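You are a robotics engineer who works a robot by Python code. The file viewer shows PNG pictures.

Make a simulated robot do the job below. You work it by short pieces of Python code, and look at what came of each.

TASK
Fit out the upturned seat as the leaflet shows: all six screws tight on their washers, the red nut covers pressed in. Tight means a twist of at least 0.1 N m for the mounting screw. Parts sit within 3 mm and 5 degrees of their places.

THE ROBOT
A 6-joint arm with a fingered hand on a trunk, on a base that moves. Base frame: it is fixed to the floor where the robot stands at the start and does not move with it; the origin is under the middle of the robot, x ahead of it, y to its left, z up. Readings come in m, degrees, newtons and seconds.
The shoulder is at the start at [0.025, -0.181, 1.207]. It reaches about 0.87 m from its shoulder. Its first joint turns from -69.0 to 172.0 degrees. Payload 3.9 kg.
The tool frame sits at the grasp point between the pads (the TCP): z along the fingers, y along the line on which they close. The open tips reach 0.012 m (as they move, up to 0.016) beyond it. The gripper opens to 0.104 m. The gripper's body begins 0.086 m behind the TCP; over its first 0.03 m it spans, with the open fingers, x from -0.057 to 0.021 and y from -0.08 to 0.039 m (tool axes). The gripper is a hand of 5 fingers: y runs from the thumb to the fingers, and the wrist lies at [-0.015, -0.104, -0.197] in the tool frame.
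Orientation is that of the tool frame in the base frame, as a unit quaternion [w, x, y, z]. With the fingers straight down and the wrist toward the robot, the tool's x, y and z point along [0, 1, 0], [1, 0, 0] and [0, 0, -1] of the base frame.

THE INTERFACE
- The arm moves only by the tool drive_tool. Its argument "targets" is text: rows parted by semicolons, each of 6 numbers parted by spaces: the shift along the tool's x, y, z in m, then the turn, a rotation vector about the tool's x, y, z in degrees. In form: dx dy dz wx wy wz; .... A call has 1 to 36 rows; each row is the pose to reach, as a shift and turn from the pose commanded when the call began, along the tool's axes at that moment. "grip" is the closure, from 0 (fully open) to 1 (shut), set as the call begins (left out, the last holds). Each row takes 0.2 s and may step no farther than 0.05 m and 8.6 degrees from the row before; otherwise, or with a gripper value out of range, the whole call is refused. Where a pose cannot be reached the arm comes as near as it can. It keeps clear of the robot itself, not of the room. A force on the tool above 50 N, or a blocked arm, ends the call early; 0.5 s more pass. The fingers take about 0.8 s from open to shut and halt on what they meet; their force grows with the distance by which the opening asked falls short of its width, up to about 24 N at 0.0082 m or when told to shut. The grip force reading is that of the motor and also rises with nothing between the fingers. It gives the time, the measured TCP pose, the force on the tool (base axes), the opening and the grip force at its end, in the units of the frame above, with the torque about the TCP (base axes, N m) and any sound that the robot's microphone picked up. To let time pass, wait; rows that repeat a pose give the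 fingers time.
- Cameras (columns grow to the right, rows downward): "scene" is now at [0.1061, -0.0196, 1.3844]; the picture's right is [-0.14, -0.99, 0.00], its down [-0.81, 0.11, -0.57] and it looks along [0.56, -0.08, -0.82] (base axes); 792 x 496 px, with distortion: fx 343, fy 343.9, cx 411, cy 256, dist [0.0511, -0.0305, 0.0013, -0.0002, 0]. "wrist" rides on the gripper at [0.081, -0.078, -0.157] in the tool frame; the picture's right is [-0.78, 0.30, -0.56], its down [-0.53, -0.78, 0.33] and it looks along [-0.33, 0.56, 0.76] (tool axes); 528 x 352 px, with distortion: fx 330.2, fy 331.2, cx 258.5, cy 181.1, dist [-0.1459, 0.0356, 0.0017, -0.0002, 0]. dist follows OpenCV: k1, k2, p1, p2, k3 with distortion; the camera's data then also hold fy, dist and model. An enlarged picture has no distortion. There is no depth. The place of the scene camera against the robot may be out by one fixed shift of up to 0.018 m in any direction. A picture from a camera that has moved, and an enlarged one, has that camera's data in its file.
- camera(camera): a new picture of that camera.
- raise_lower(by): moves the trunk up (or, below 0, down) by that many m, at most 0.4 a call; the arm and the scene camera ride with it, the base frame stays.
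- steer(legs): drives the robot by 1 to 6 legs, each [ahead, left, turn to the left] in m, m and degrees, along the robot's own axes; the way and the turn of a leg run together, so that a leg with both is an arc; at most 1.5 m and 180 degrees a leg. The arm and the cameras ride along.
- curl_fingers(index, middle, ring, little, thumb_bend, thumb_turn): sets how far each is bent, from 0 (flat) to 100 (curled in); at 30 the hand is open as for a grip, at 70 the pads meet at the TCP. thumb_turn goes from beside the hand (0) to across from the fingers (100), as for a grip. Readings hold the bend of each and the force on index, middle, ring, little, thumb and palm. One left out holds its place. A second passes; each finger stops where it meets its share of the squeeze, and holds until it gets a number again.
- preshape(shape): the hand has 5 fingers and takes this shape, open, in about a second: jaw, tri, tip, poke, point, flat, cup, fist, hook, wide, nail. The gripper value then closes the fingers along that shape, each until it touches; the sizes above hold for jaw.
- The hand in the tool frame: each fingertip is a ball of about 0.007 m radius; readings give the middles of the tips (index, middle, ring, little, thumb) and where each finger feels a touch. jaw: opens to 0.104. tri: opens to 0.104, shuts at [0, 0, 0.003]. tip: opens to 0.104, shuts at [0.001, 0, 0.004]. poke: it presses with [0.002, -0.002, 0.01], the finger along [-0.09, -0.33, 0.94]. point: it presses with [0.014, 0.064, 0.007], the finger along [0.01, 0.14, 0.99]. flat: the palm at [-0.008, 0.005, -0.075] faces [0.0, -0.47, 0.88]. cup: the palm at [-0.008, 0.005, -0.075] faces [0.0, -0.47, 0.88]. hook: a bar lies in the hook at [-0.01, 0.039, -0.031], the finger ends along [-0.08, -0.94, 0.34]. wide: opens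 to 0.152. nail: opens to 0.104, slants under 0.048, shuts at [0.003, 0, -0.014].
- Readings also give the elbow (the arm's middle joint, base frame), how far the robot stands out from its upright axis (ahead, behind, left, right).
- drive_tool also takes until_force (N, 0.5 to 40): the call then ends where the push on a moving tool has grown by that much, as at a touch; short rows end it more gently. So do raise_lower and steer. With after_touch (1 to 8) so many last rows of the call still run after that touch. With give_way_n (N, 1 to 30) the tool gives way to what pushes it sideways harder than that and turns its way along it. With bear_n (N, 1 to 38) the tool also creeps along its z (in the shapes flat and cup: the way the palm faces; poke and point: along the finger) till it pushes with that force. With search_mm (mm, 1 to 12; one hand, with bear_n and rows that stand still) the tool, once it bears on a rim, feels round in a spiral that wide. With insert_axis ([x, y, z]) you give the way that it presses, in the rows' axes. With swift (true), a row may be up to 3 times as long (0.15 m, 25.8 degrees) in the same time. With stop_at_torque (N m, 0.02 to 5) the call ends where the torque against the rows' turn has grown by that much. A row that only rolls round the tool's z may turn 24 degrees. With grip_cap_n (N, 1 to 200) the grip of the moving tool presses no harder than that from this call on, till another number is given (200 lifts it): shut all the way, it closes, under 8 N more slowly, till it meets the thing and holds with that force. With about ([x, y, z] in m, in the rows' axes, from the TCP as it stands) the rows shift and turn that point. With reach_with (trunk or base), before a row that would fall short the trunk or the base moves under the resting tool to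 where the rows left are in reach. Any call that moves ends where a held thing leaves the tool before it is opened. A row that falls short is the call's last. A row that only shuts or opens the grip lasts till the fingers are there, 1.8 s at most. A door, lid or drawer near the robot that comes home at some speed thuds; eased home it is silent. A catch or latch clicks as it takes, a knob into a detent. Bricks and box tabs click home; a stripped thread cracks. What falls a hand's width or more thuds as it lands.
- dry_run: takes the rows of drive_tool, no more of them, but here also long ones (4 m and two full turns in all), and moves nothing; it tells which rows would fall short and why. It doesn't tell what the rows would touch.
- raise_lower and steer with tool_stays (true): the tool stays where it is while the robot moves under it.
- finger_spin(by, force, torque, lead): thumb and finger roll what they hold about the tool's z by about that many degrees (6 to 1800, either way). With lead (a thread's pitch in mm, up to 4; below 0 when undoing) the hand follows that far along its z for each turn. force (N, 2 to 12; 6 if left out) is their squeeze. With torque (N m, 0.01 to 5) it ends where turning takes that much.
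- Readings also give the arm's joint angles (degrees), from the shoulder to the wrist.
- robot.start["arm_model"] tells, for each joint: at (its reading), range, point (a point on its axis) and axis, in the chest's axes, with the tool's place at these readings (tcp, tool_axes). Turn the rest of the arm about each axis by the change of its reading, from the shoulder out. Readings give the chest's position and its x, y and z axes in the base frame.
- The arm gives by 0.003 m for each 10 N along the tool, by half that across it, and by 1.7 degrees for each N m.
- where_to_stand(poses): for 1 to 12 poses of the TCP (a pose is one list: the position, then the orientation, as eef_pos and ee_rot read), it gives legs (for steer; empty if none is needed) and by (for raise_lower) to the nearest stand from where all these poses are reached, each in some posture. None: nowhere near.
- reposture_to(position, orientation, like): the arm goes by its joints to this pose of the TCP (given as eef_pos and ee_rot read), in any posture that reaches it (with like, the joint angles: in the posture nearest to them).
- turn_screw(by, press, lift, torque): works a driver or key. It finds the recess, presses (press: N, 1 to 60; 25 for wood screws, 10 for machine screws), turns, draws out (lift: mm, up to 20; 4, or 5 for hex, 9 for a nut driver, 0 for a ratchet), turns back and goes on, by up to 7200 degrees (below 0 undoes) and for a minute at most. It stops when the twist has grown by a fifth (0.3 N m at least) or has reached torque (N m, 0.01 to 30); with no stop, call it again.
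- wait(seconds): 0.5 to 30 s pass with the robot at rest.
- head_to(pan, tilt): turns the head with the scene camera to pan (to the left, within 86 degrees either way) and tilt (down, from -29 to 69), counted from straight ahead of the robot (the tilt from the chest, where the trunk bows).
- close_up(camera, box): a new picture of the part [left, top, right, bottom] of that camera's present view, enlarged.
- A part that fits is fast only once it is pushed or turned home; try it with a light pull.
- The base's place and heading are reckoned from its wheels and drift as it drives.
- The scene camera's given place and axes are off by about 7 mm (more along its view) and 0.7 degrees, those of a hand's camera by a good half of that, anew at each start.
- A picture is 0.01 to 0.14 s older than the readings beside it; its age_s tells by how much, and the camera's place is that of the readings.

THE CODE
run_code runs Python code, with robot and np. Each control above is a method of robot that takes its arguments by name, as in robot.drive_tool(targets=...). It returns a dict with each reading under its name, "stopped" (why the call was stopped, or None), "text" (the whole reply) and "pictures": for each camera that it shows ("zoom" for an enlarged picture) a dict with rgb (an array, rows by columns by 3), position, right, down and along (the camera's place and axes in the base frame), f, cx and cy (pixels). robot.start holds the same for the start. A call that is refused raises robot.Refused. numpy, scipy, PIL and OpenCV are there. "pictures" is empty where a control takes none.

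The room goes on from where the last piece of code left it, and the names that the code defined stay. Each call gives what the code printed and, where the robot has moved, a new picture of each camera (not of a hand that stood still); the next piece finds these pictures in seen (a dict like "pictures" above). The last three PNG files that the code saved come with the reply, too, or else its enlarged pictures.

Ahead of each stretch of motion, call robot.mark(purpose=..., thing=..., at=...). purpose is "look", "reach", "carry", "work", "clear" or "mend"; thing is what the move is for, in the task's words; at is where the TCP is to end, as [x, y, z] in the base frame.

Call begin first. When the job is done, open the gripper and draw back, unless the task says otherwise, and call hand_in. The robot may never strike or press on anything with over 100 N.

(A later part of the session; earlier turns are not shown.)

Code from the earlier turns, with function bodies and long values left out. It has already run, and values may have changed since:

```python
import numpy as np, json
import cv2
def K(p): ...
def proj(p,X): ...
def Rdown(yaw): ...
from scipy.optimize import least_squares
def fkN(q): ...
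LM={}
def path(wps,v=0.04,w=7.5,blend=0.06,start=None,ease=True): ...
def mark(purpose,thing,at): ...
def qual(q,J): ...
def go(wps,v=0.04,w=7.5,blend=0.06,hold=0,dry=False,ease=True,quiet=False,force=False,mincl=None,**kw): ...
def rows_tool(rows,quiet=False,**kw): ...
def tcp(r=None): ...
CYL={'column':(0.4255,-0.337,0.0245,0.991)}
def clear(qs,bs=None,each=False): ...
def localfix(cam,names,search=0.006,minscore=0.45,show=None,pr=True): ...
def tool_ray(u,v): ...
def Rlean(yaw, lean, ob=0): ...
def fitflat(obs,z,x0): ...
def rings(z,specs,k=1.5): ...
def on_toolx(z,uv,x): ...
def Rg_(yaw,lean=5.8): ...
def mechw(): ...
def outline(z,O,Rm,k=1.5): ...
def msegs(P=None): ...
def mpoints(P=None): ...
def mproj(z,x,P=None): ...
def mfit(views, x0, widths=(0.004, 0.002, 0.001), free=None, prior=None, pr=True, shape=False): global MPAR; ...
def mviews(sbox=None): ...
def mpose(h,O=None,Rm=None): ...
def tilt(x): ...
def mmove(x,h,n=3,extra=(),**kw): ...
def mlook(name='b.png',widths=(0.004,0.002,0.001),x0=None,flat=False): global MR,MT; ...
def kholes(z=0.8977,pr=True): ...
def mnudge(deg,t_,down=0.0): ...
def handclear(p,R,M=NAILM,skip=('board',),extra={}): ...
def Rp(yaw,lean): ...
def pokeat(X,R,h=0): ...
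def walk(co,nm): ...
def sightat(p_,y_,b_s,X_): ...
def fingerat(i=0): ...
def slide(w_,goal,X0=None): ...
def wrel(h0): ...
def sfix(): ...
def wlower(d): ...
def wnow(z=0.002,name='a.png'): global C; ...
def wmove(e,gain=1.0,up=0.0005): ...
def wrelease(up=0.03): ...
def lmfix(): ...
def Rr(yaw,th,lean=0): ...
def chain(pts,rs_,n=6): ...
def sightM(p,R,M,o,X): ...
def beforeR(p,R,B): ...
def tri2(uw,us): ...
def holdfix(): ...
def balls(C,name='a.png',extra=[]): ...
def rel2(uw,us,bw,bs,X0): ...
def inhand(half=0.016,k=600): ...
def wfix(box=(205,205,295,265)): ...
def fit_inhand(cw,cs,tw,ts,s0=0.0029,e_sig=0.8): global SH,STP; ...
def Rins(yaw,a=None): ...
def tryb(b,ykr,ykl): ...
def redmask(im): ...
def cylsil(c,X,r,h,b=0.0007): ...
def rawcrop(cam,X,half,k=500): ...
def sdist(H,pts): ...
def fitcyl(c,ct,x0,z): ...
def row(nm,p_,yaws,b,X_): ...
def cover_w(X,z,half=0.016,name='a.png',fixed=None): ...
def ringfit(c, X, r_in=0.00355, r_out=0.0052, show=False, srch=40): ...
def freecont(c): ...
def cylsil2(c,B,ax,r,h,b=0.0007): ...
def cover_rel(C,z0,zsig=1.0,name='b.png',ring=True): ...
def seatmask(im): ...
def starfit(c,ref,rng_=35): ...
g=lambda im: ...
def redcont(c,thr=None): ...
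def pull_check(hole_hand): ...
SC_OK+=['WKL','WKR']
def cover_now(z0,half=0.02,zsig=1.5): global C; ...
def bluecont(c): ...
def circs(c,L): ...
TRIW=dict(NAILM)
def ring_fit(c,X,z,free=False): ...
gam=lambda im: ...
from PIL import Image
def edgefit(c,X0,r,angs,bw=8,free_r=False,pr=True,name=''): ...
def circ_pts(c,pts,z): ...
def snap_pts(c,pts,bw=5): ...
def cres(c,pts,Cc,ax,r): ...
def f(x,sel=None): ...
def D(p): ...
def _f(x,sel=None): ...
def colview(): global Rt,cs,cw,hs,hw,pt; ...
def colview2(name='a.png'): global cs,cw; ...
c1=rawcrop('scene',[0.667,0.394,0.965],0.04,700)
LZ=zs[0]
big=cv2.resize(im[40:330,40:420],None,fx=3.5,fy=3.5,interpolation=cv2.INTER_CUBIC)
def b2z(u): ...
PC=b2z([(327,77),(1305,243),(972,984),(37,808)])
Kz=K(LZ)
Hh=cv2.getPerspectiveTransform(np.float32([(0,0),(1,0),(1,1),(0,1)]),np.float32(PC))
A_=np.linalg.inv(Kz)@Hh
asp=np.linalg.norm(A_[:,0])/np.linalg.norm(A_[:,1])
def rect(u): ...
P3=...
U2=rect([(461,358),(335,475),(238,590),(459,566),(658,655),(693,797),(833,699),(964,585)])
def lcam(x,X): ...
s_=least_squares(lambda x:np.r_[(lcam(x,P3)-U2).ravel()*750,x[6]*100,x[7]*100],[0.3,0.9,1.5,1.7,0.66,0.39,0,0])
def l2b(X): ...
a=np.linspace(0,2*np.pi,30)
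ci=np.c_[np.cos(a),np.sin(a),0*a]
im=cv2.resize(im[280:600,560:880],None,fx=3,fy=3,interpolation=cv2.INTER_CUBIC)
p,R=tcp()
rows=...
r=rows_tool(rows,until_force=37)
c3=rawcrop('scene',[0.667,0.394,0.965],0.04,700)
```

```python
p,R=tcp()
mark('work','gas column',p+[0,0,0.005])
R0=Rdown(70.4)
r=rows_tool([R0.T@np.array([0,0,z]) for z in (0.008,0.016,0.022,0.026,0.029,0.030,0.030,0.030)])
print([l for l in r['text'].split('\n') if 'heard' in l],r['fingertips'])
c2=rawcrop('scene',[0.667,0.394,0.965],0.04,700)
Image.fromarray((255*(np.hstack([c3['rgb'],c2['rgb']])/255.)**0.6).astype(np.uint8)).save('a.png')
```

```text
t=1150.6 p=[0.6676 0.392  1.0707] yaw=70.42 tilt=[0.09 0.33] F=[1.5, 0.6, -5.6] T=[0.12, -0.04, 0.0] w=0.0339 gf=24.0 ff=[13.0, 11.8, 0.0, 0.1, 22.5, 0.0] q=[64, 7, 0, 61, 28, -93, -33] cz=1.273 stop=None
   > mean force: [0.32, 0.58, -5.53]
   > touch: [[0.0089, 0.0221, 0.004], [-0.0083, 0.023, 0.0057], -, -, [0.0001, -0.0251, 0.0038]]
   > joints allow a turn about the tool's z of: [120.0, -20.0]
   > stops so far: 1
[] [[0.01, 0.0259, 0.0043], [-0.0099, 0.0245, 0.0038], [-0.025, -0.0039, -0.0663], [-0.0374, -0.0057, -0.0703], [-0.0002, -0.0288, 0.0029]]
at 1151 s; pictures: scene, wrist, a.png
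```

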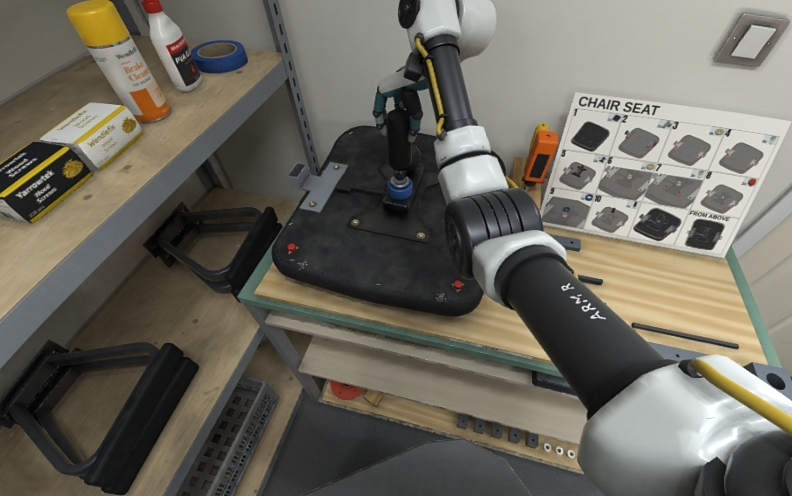

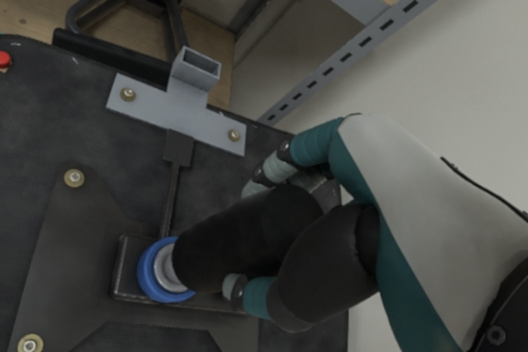

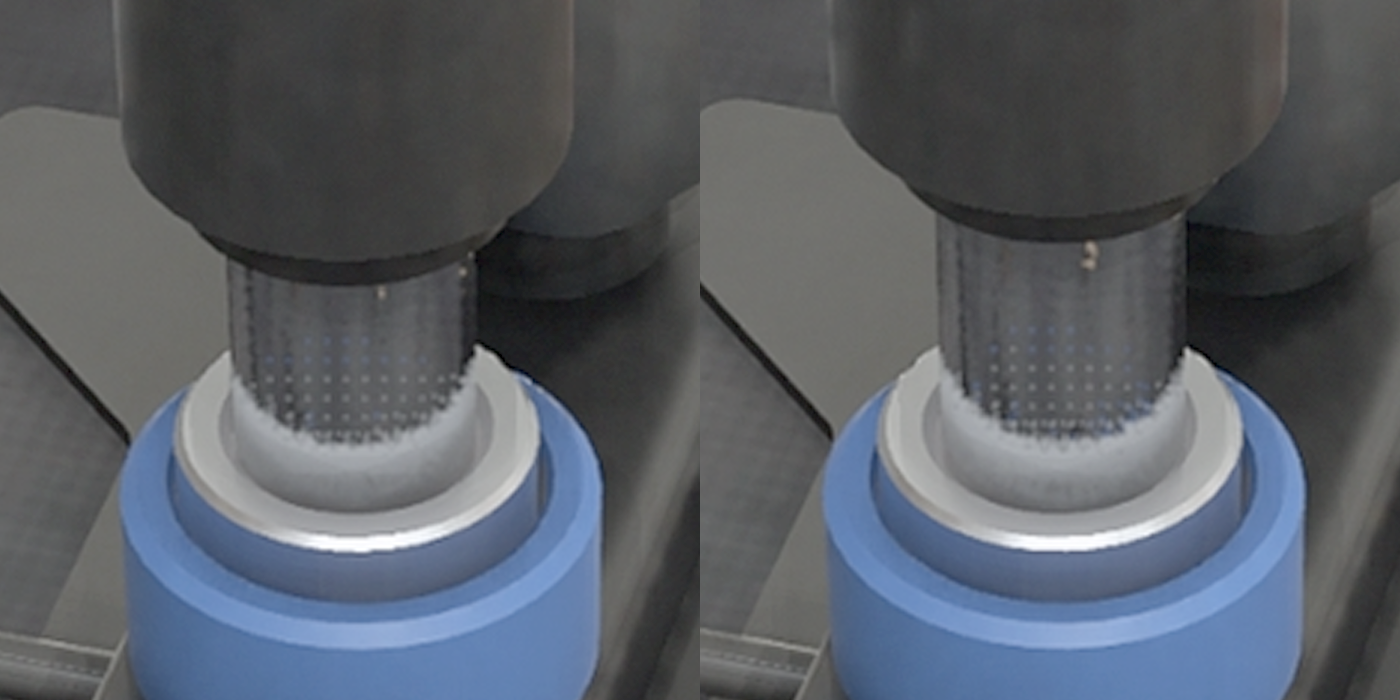

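```python
p,R=tcp()
mark('carry','gas column',p+[0,0,-0.006])
r=rows_tool([R.T@np.array([-0.0005,0.0005,-z]) for z in (0.003,0.006,0.009,0.012,0.015,0.018,0.020)],until_force=10)
p,R=tcp()
mark('clear','gas column',p+[0,0,0.08])
r=rows_tool([[0,0,0]],grip=0.3)
print(r['fingertips'])
HELD=[]
colview2()
p,R=tcp()
Q=go([(p+[0,0,0.085],None),(np.array([0.58,0.22,1.16]),None),(np.array([0.55,0.06,1.16]),68)],dry=True);print(clear(Q,each=True),Q[:,1].max(),Q[:,1].min())
```

```text
t=1152.3 p=[0.6684 0.3931 1.0646] yaw=70.47 tilt=[0.07 0.13] F=[1.0, 0.0, -2.7] T=[0.03, -0.08, -0.03] w=0.0328 gf=23.9 ff=[12.2, 11.1, 0.1, 0.1, 22.0, 0.1] q=[63, 7, 0, 61, 27, -93, -34] cz=1.273 stop=stopped in row 6: the force on the tool changed by as much as was asked; the commanded pose now lies on the row's line, as far along as the tool got
   > touch: [[0.0084, 0.0218, 0.004], [-0.0061, 0.0227, 0.0116], -, -, [-0.0011, -0.0251, 0.0035]]
   > joints allow a turn about the tool's z of: [120.0, -20.0]
   > stops so far: 1
   > stopped in row 6: the force on the tool changed by as much as was asked; the commanded pose now lies on the row's line, as far along as the tool got
t=1153.9 p=[0.6668 0.3933 1.0637] yaw=70.38 tilt=[0.05 0.12] F=[1.0, -0.1, -1.4] T=[0.01, 0.03, 0.02] w=0.0729 gf=0.1 ff=[0.1, 0.0, 0.4, 0.1, 0.0, 0.1] q=[63, 7, 0, 61, 27, -93, -34] cz=1.273 stop=None
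   > mean force: [0.21, -0.12, -0.08]
   > touch: [-, -, [-0.0193, -0.0008, -0.0371], -, -]
   > joints allow a turn about the tool's z of: [120.0, -20.0]
   > stops so far: 1
[[0.0089, 0.0433, 0.0047], [-0.0094, 0.0421, 0.0043], [-0.0253, -0.0074, -0.0541], [-0.0365, -0.0087, -0.0613], [0.0, -0.0452, 0.003]]
rows 13, model err 0.0819, quality -34 (end 4), clearance 0.161 elbow-seat at step 5, end q [23, 79, 0, 115, 89, -77, -5]
would fall short: row 11, 12, 13 (row 11: the arm can't take that pose from this posture; short by 0.008 m and 0.0 degrees; the last pose is in reach with the trunk moved by -0.1 m; with reach_with the robot looks for a place from which the rows are in reach)
{'upper': 0.163, 'elbow': 0.161, 'fore': 0.228, 'wrist': 0.224, 'hand': 0.165, 'cam': 0.258} 118.70099753892225 7.831531415687016
at 1154 s; pictures: scene, wrist, a.png
```

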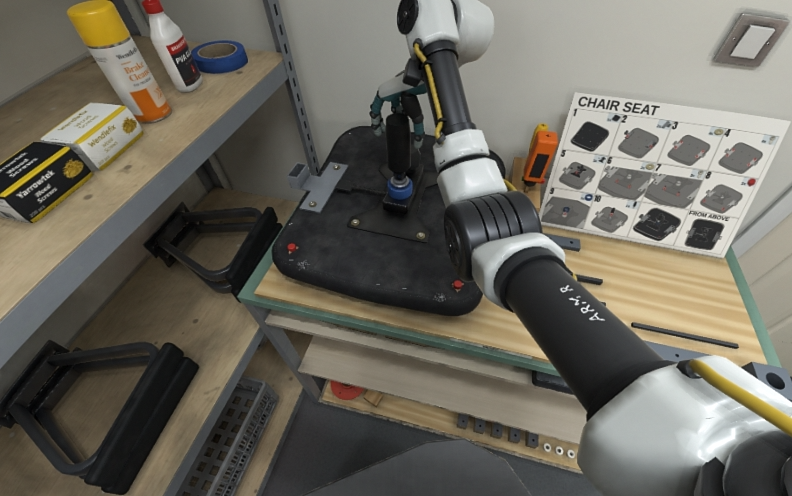

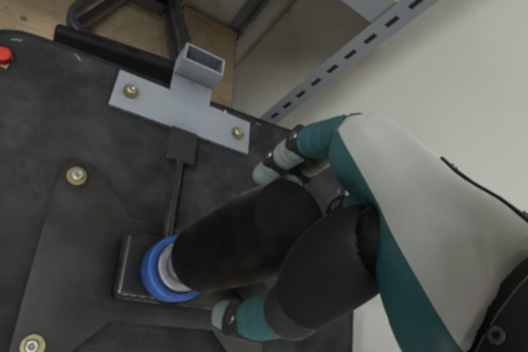

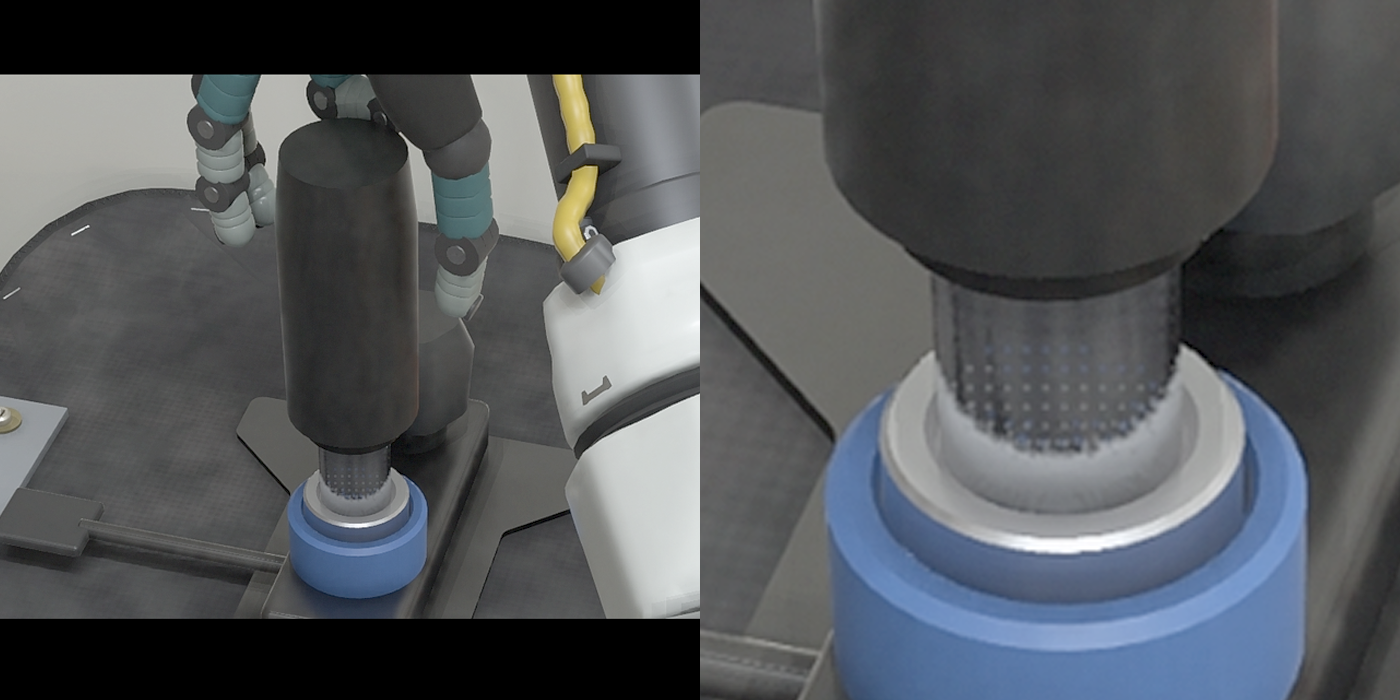

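```python
CYL['column']=(0.6665,0.394,0.026,1.104)
p,R=tcp()
W_=[(p+[0,0,0.10],None),(np.array([0.66,0.16,1.165]),66)]
mark('clear','gas column',W_[-1][0])
Q=go(W_,dry=True,blend=0.035);print(clear(Q[3:],each=True),Q[:,1].max(),qual(Q,fkN(Q)[2]).min())
P_=path(W_,0.04,7.5,0.035);print([(np.round(x[0],3).tolist()) for x in P_][:6]);print([round(handclear(x[0],x[1],TRIW)[0],3) for x in P_])
```

```text
rows 10, model err 0.0000, quality 5 (end 6), clearance 0.039 hand-column at step 0, end q [57, 41, 0, 85, 59, -109, -24]
every row is in reach
{'upper': 0.2, 'elbow': 0.198, 'fore': 0.209, 'wrist': 0.189, 'hand': 0.122, 'cam': 0.223} 40.59103082183604 4.730199832533927
[[0.667, 0.393, 1.081], [0.667, 0.393, 1.115], [0.667, 0.387, 1.152], [0.666, 0.352, 1.164], [0.665, 0.315, 1.164], [0.663, 0.277, 1.164]]
[np.float64(0.008), np.float64(0.01), np.float64(0.038), np.float64(0.049), np.float64(0.051), np.float64(0.069), np.float64(0.098), np.float64(0.13), np.float64(0.153), np.float64(0.147)]
at 1154 s; pictures: scene, wrist
```

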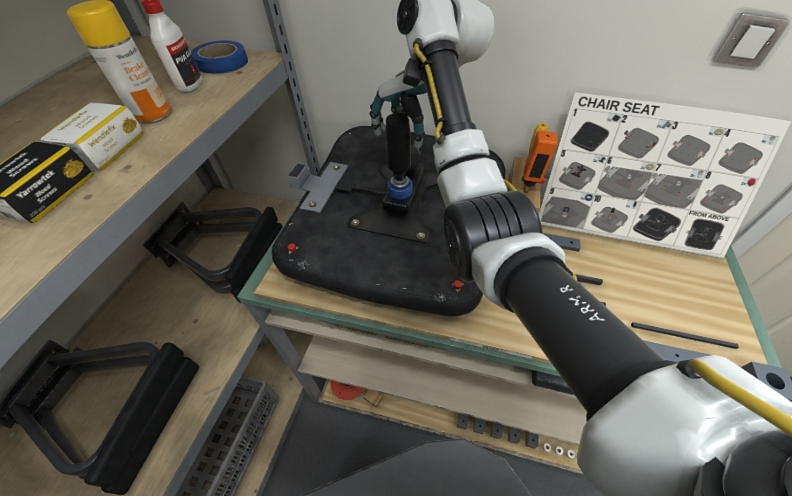

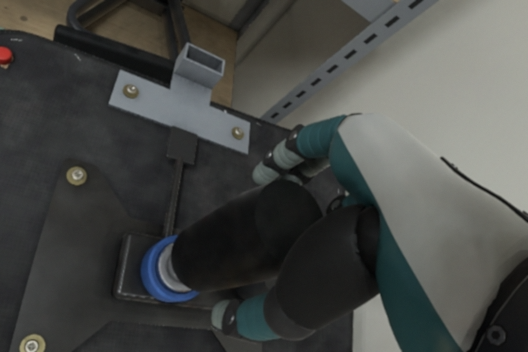

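```python
p,R=tcp()
mark('clear','gas column',p+[0,0,0.085])
r=go([(p+[0,0,0.085],None)],v=0.025,mincl=0.0)
localfix('scene',SC_OK+['WLN','WLF']);localfix('wrist',['WKL','WKR','WLN','WLF'])
cs=rawcrop('scene',[0.667,0.394,1.02],0.14,800);cw=rawcrop('wrist',[0.667,0.394,1.05],0.09,800)
ims=[]
for c in (cs,cw):
    im=(255*(c['rgb']/255.)**0.6).astype(np.uint8)
    h,_,_=edgefit(c,[0.6665,0.3938,0.924],0.0275,np.arange(130,235,5),bw=6,name='ring foot')
    a=np.linspace(0,2*np.pi,40);ci=np.c_[np.cos(a),np.sin(a),0*a]
    for z,r_ in ((1.1025,0.022),(0.994,0.025),(0.924,0.0275)):
        for u in proj(c,np.r_[h[:2],z]+r_*ci): cv2.circle(im,(int(round(u[0])),int(round(u[1]))),1,(255,0,0),-1)
    ims.append(im)
Image.fromarray(np.hstack(ims)).save('a.png')
```

```text
t=1155.4 p=[0.6672 0.3938 1.1483] yaw=70.39 tilt=[0.1  0.04] F=[-0.3, -0.9, -0.2] T=[0.04, -0.05, -0.02] w=0.0729 gf=0.0 ff=[0.1, 0.0, 0.0, 0.1, 0.0, 0.1] q=[73, 7, 0, 58, 27, -99, -31] cz=1.273 stop=None
   > joints allow a turn about the tool's z of: [120.0, -20.0]
   > stops so far: 1
localfix scene ['WKL', 'WKR', 'WLN', 'WLF'] e/sig [ 0.3 -0.  -0.5  1.   2.1 -0.7] max res 1.5
localfix wrist ['WKL', 'WKR', 'WLN', 'WLF'] e/sig [ 0.2  0.7  0.3 -0.6 -0.3  0.8] max res 1.3
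ring foot [0.6661 0.3933 0.924 ] 0.0275 rms 0.09
ring foot [0.6651 0.3935 0.924 ] 0.0275 rms 0.30
at 1155 s; pictures: scene, wrist, a.png
```

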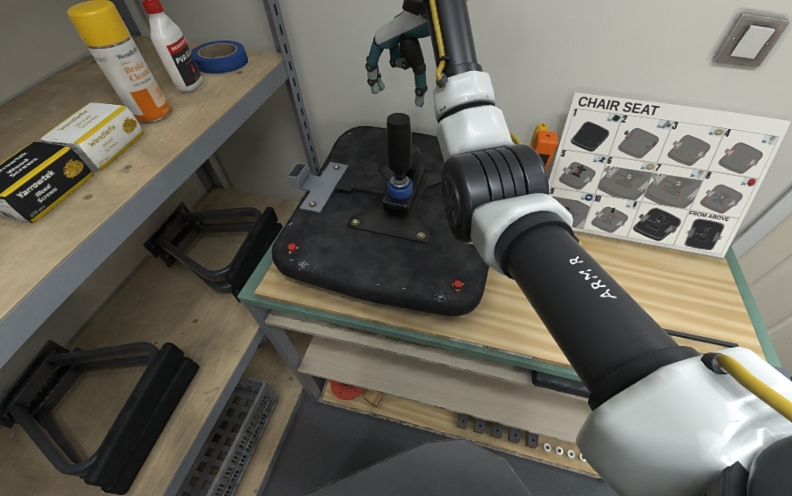

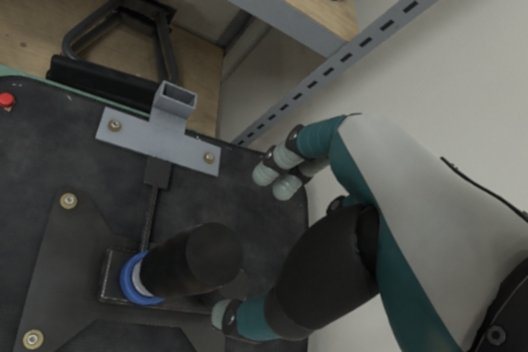

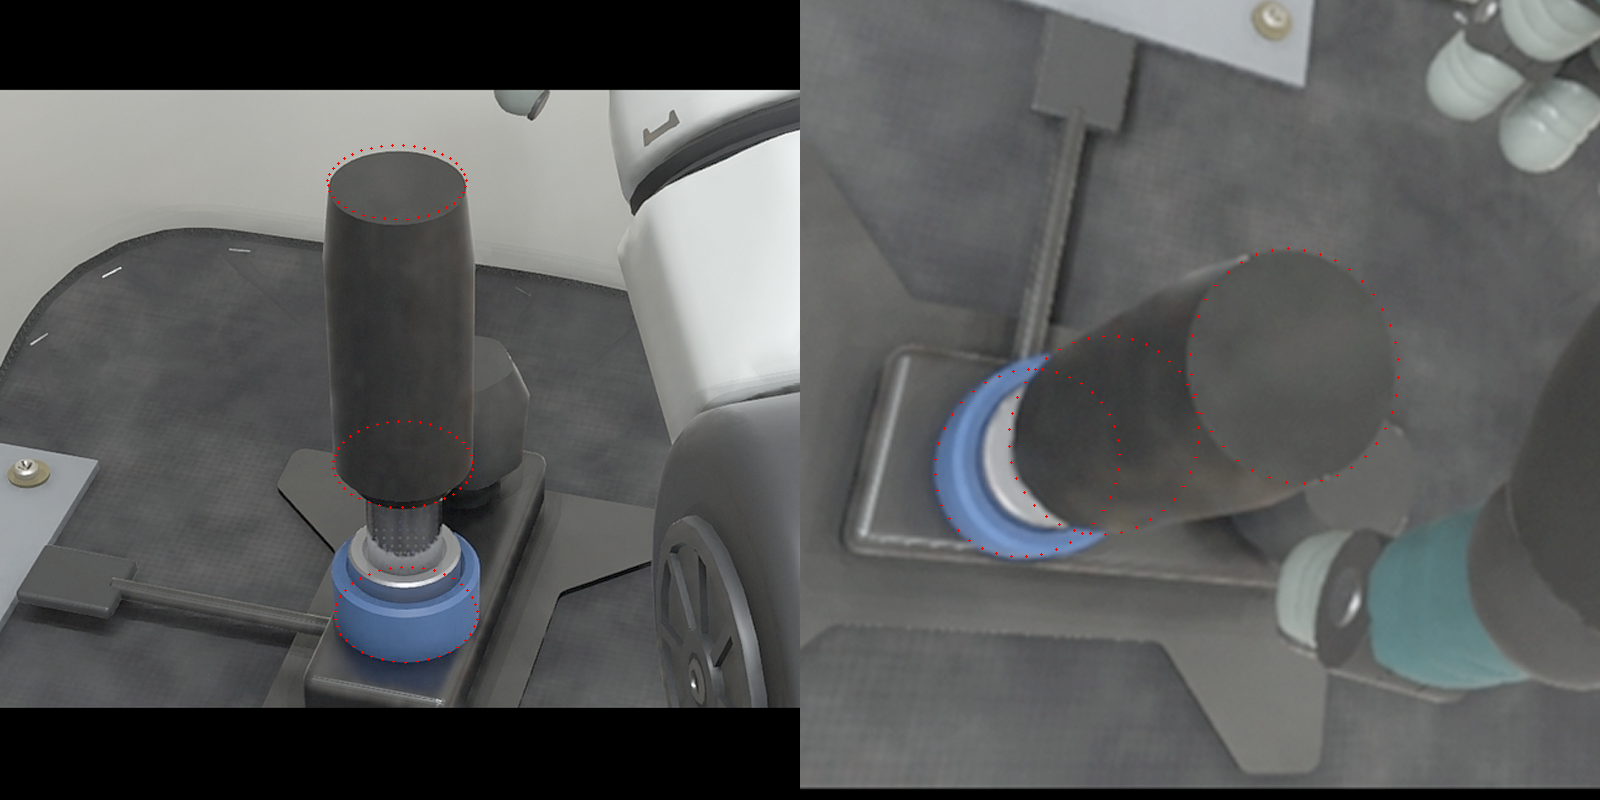

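```python
p,R=tcp()
W_=[(np.array([0.668,0.30,1.15]),None),(np.array([0.674,0.13,1.12]),68)]
mark('clear','gas column',W_[-1][0])
Q=go(W_,dry=True);print(qual(Q,fkN(Q)[2]).min(),[round(handclear(x[0],x[1],TRIW)[0],3) for x in path(W_)])
if qual(Q,fkN(Q)[2]).min()>=7:
    r=go(W_,grip=0.0)
    localfix('scene',SC_OK+['WLN','WLF','WRN','WRF'])
    T=[]
    for n in ('WLF','WLN','WKL','WKR','WRN','WRF','cL','cR'):
        c=rawcrop('scene',LM[n],0.018,350);im=(255*(c['rgb']/255.)**0.7).astype(np.uint8).copy();cv2.putText(im,n,(5,20),0,0.7,(255,255,0),2);T.append(im)
    Image.fromarray(np.vstack([np.hstack(T[:4]),np.hstack(T[4:])])).save('a.png')
    z=robot.close_up(camera='scene',box=[250,100,570,330])['pictures']['zoom']['rgb']
    Image.fromarray(cv2.resize((255*(z/255.)**0.7).astype(np.uint8),None,fx=1.6,fy=1.6,interpolation=cv2.INTER_CUBIC)).save('b.png')
```

```text
rows 9, model err 0.0000, quality 8 (end 12), clearance 0.107 hand-column at step 0, end q [51, 45, 0, 81, 63, -103, -31]
every row is in reach
7.534936863829699 [np.float64(0.034), np.float64(0.034), np.float64(0.037), np.float64(0.058), np.float64(0.085), np.float64(0.113), np.float64(0.119), np.float64(0.101), np.float64(0.094)]
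t=1157.6 p=[0.6728 0.13   1.1206] yaw=68.03 tilt=[0.01 0.19] F=[0.1, 0.2, 0.0] T=[0.0, -0.01, 0.0] w=0.0968 gf=0.0 ff=[0.0, 0.1, 0.0, 0.1, 0.0, 0.0] q=[52, 44, 0, 82, 63, -104, -30] cz=1.273 stop=None
   > joints allow a turn about the tool's z of: [110.0, -20.0]
   > stops so far: 1
localfix scene ['o1', 'o5', 'WKL', 'WKR', 'WLN', 'WLF', 'WRN', 'WRF'] e/sig [-1.   0.1  0.7  1.2  1.8  0.7] max res 8.8
at 1161 s; pictures: scene, wrist, a.png, b.png
```

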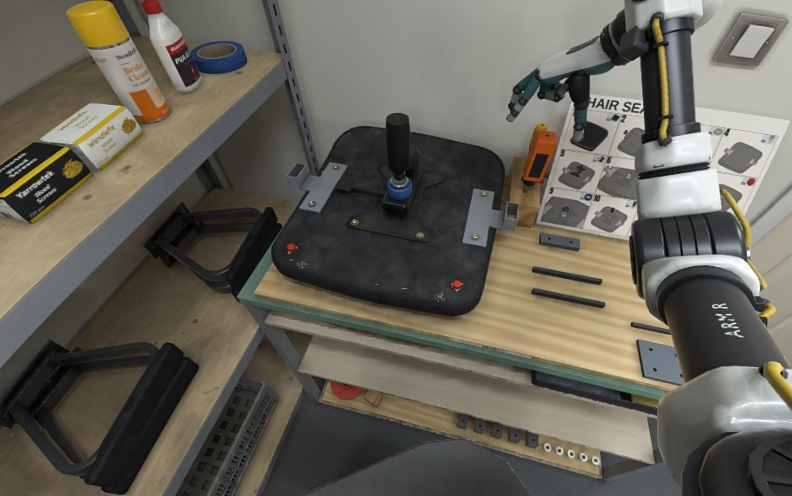

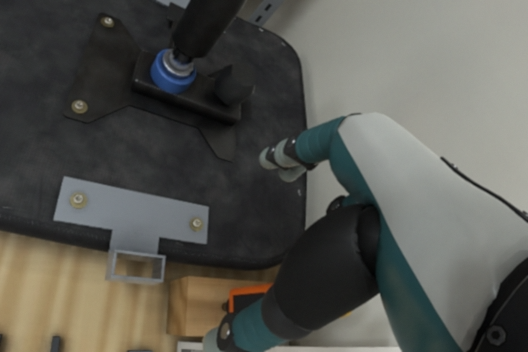

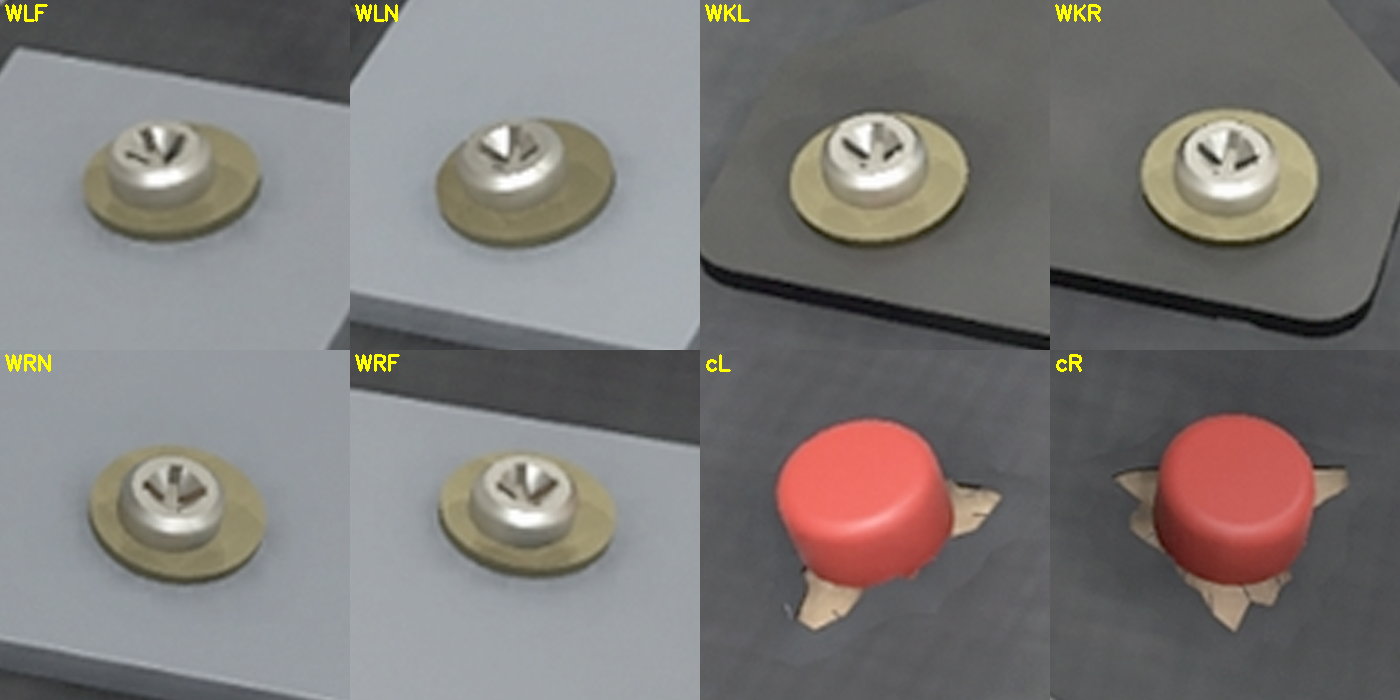

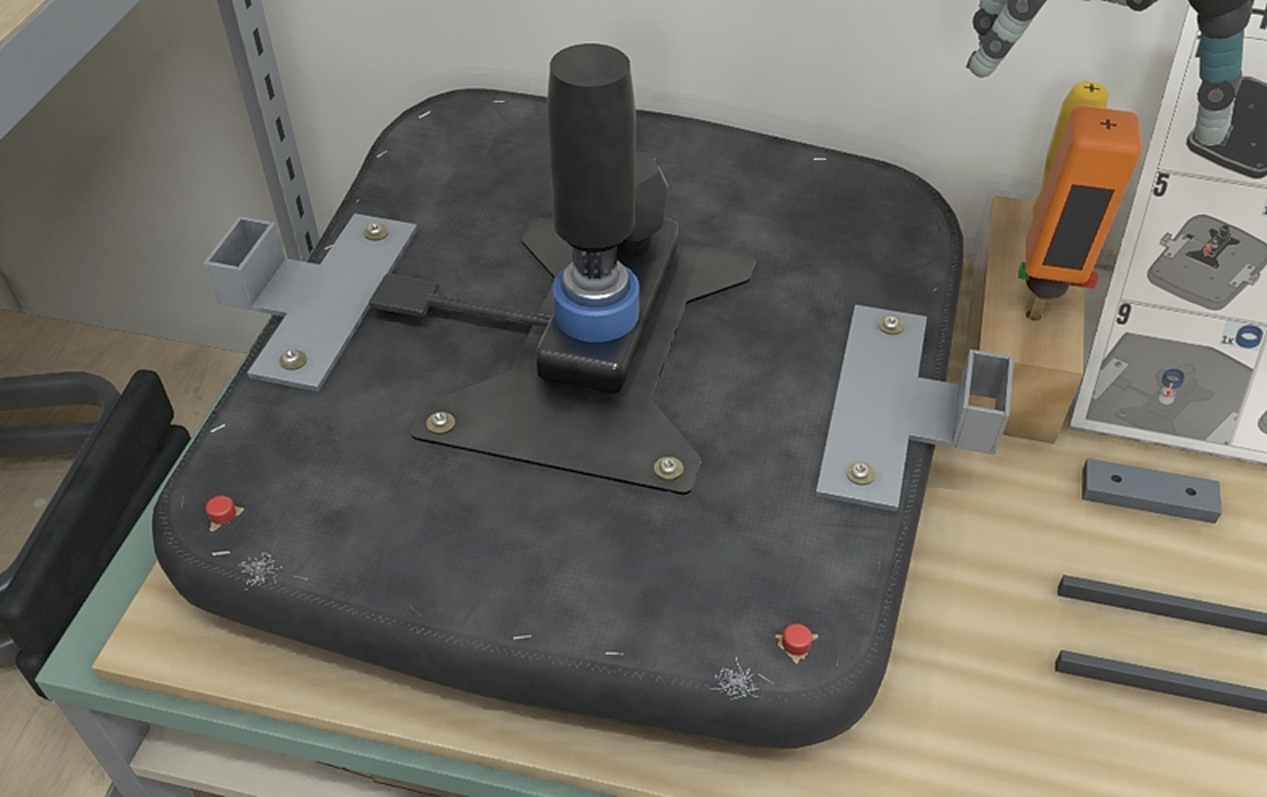

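Request:
hand_in()

```text
Handed in.
```

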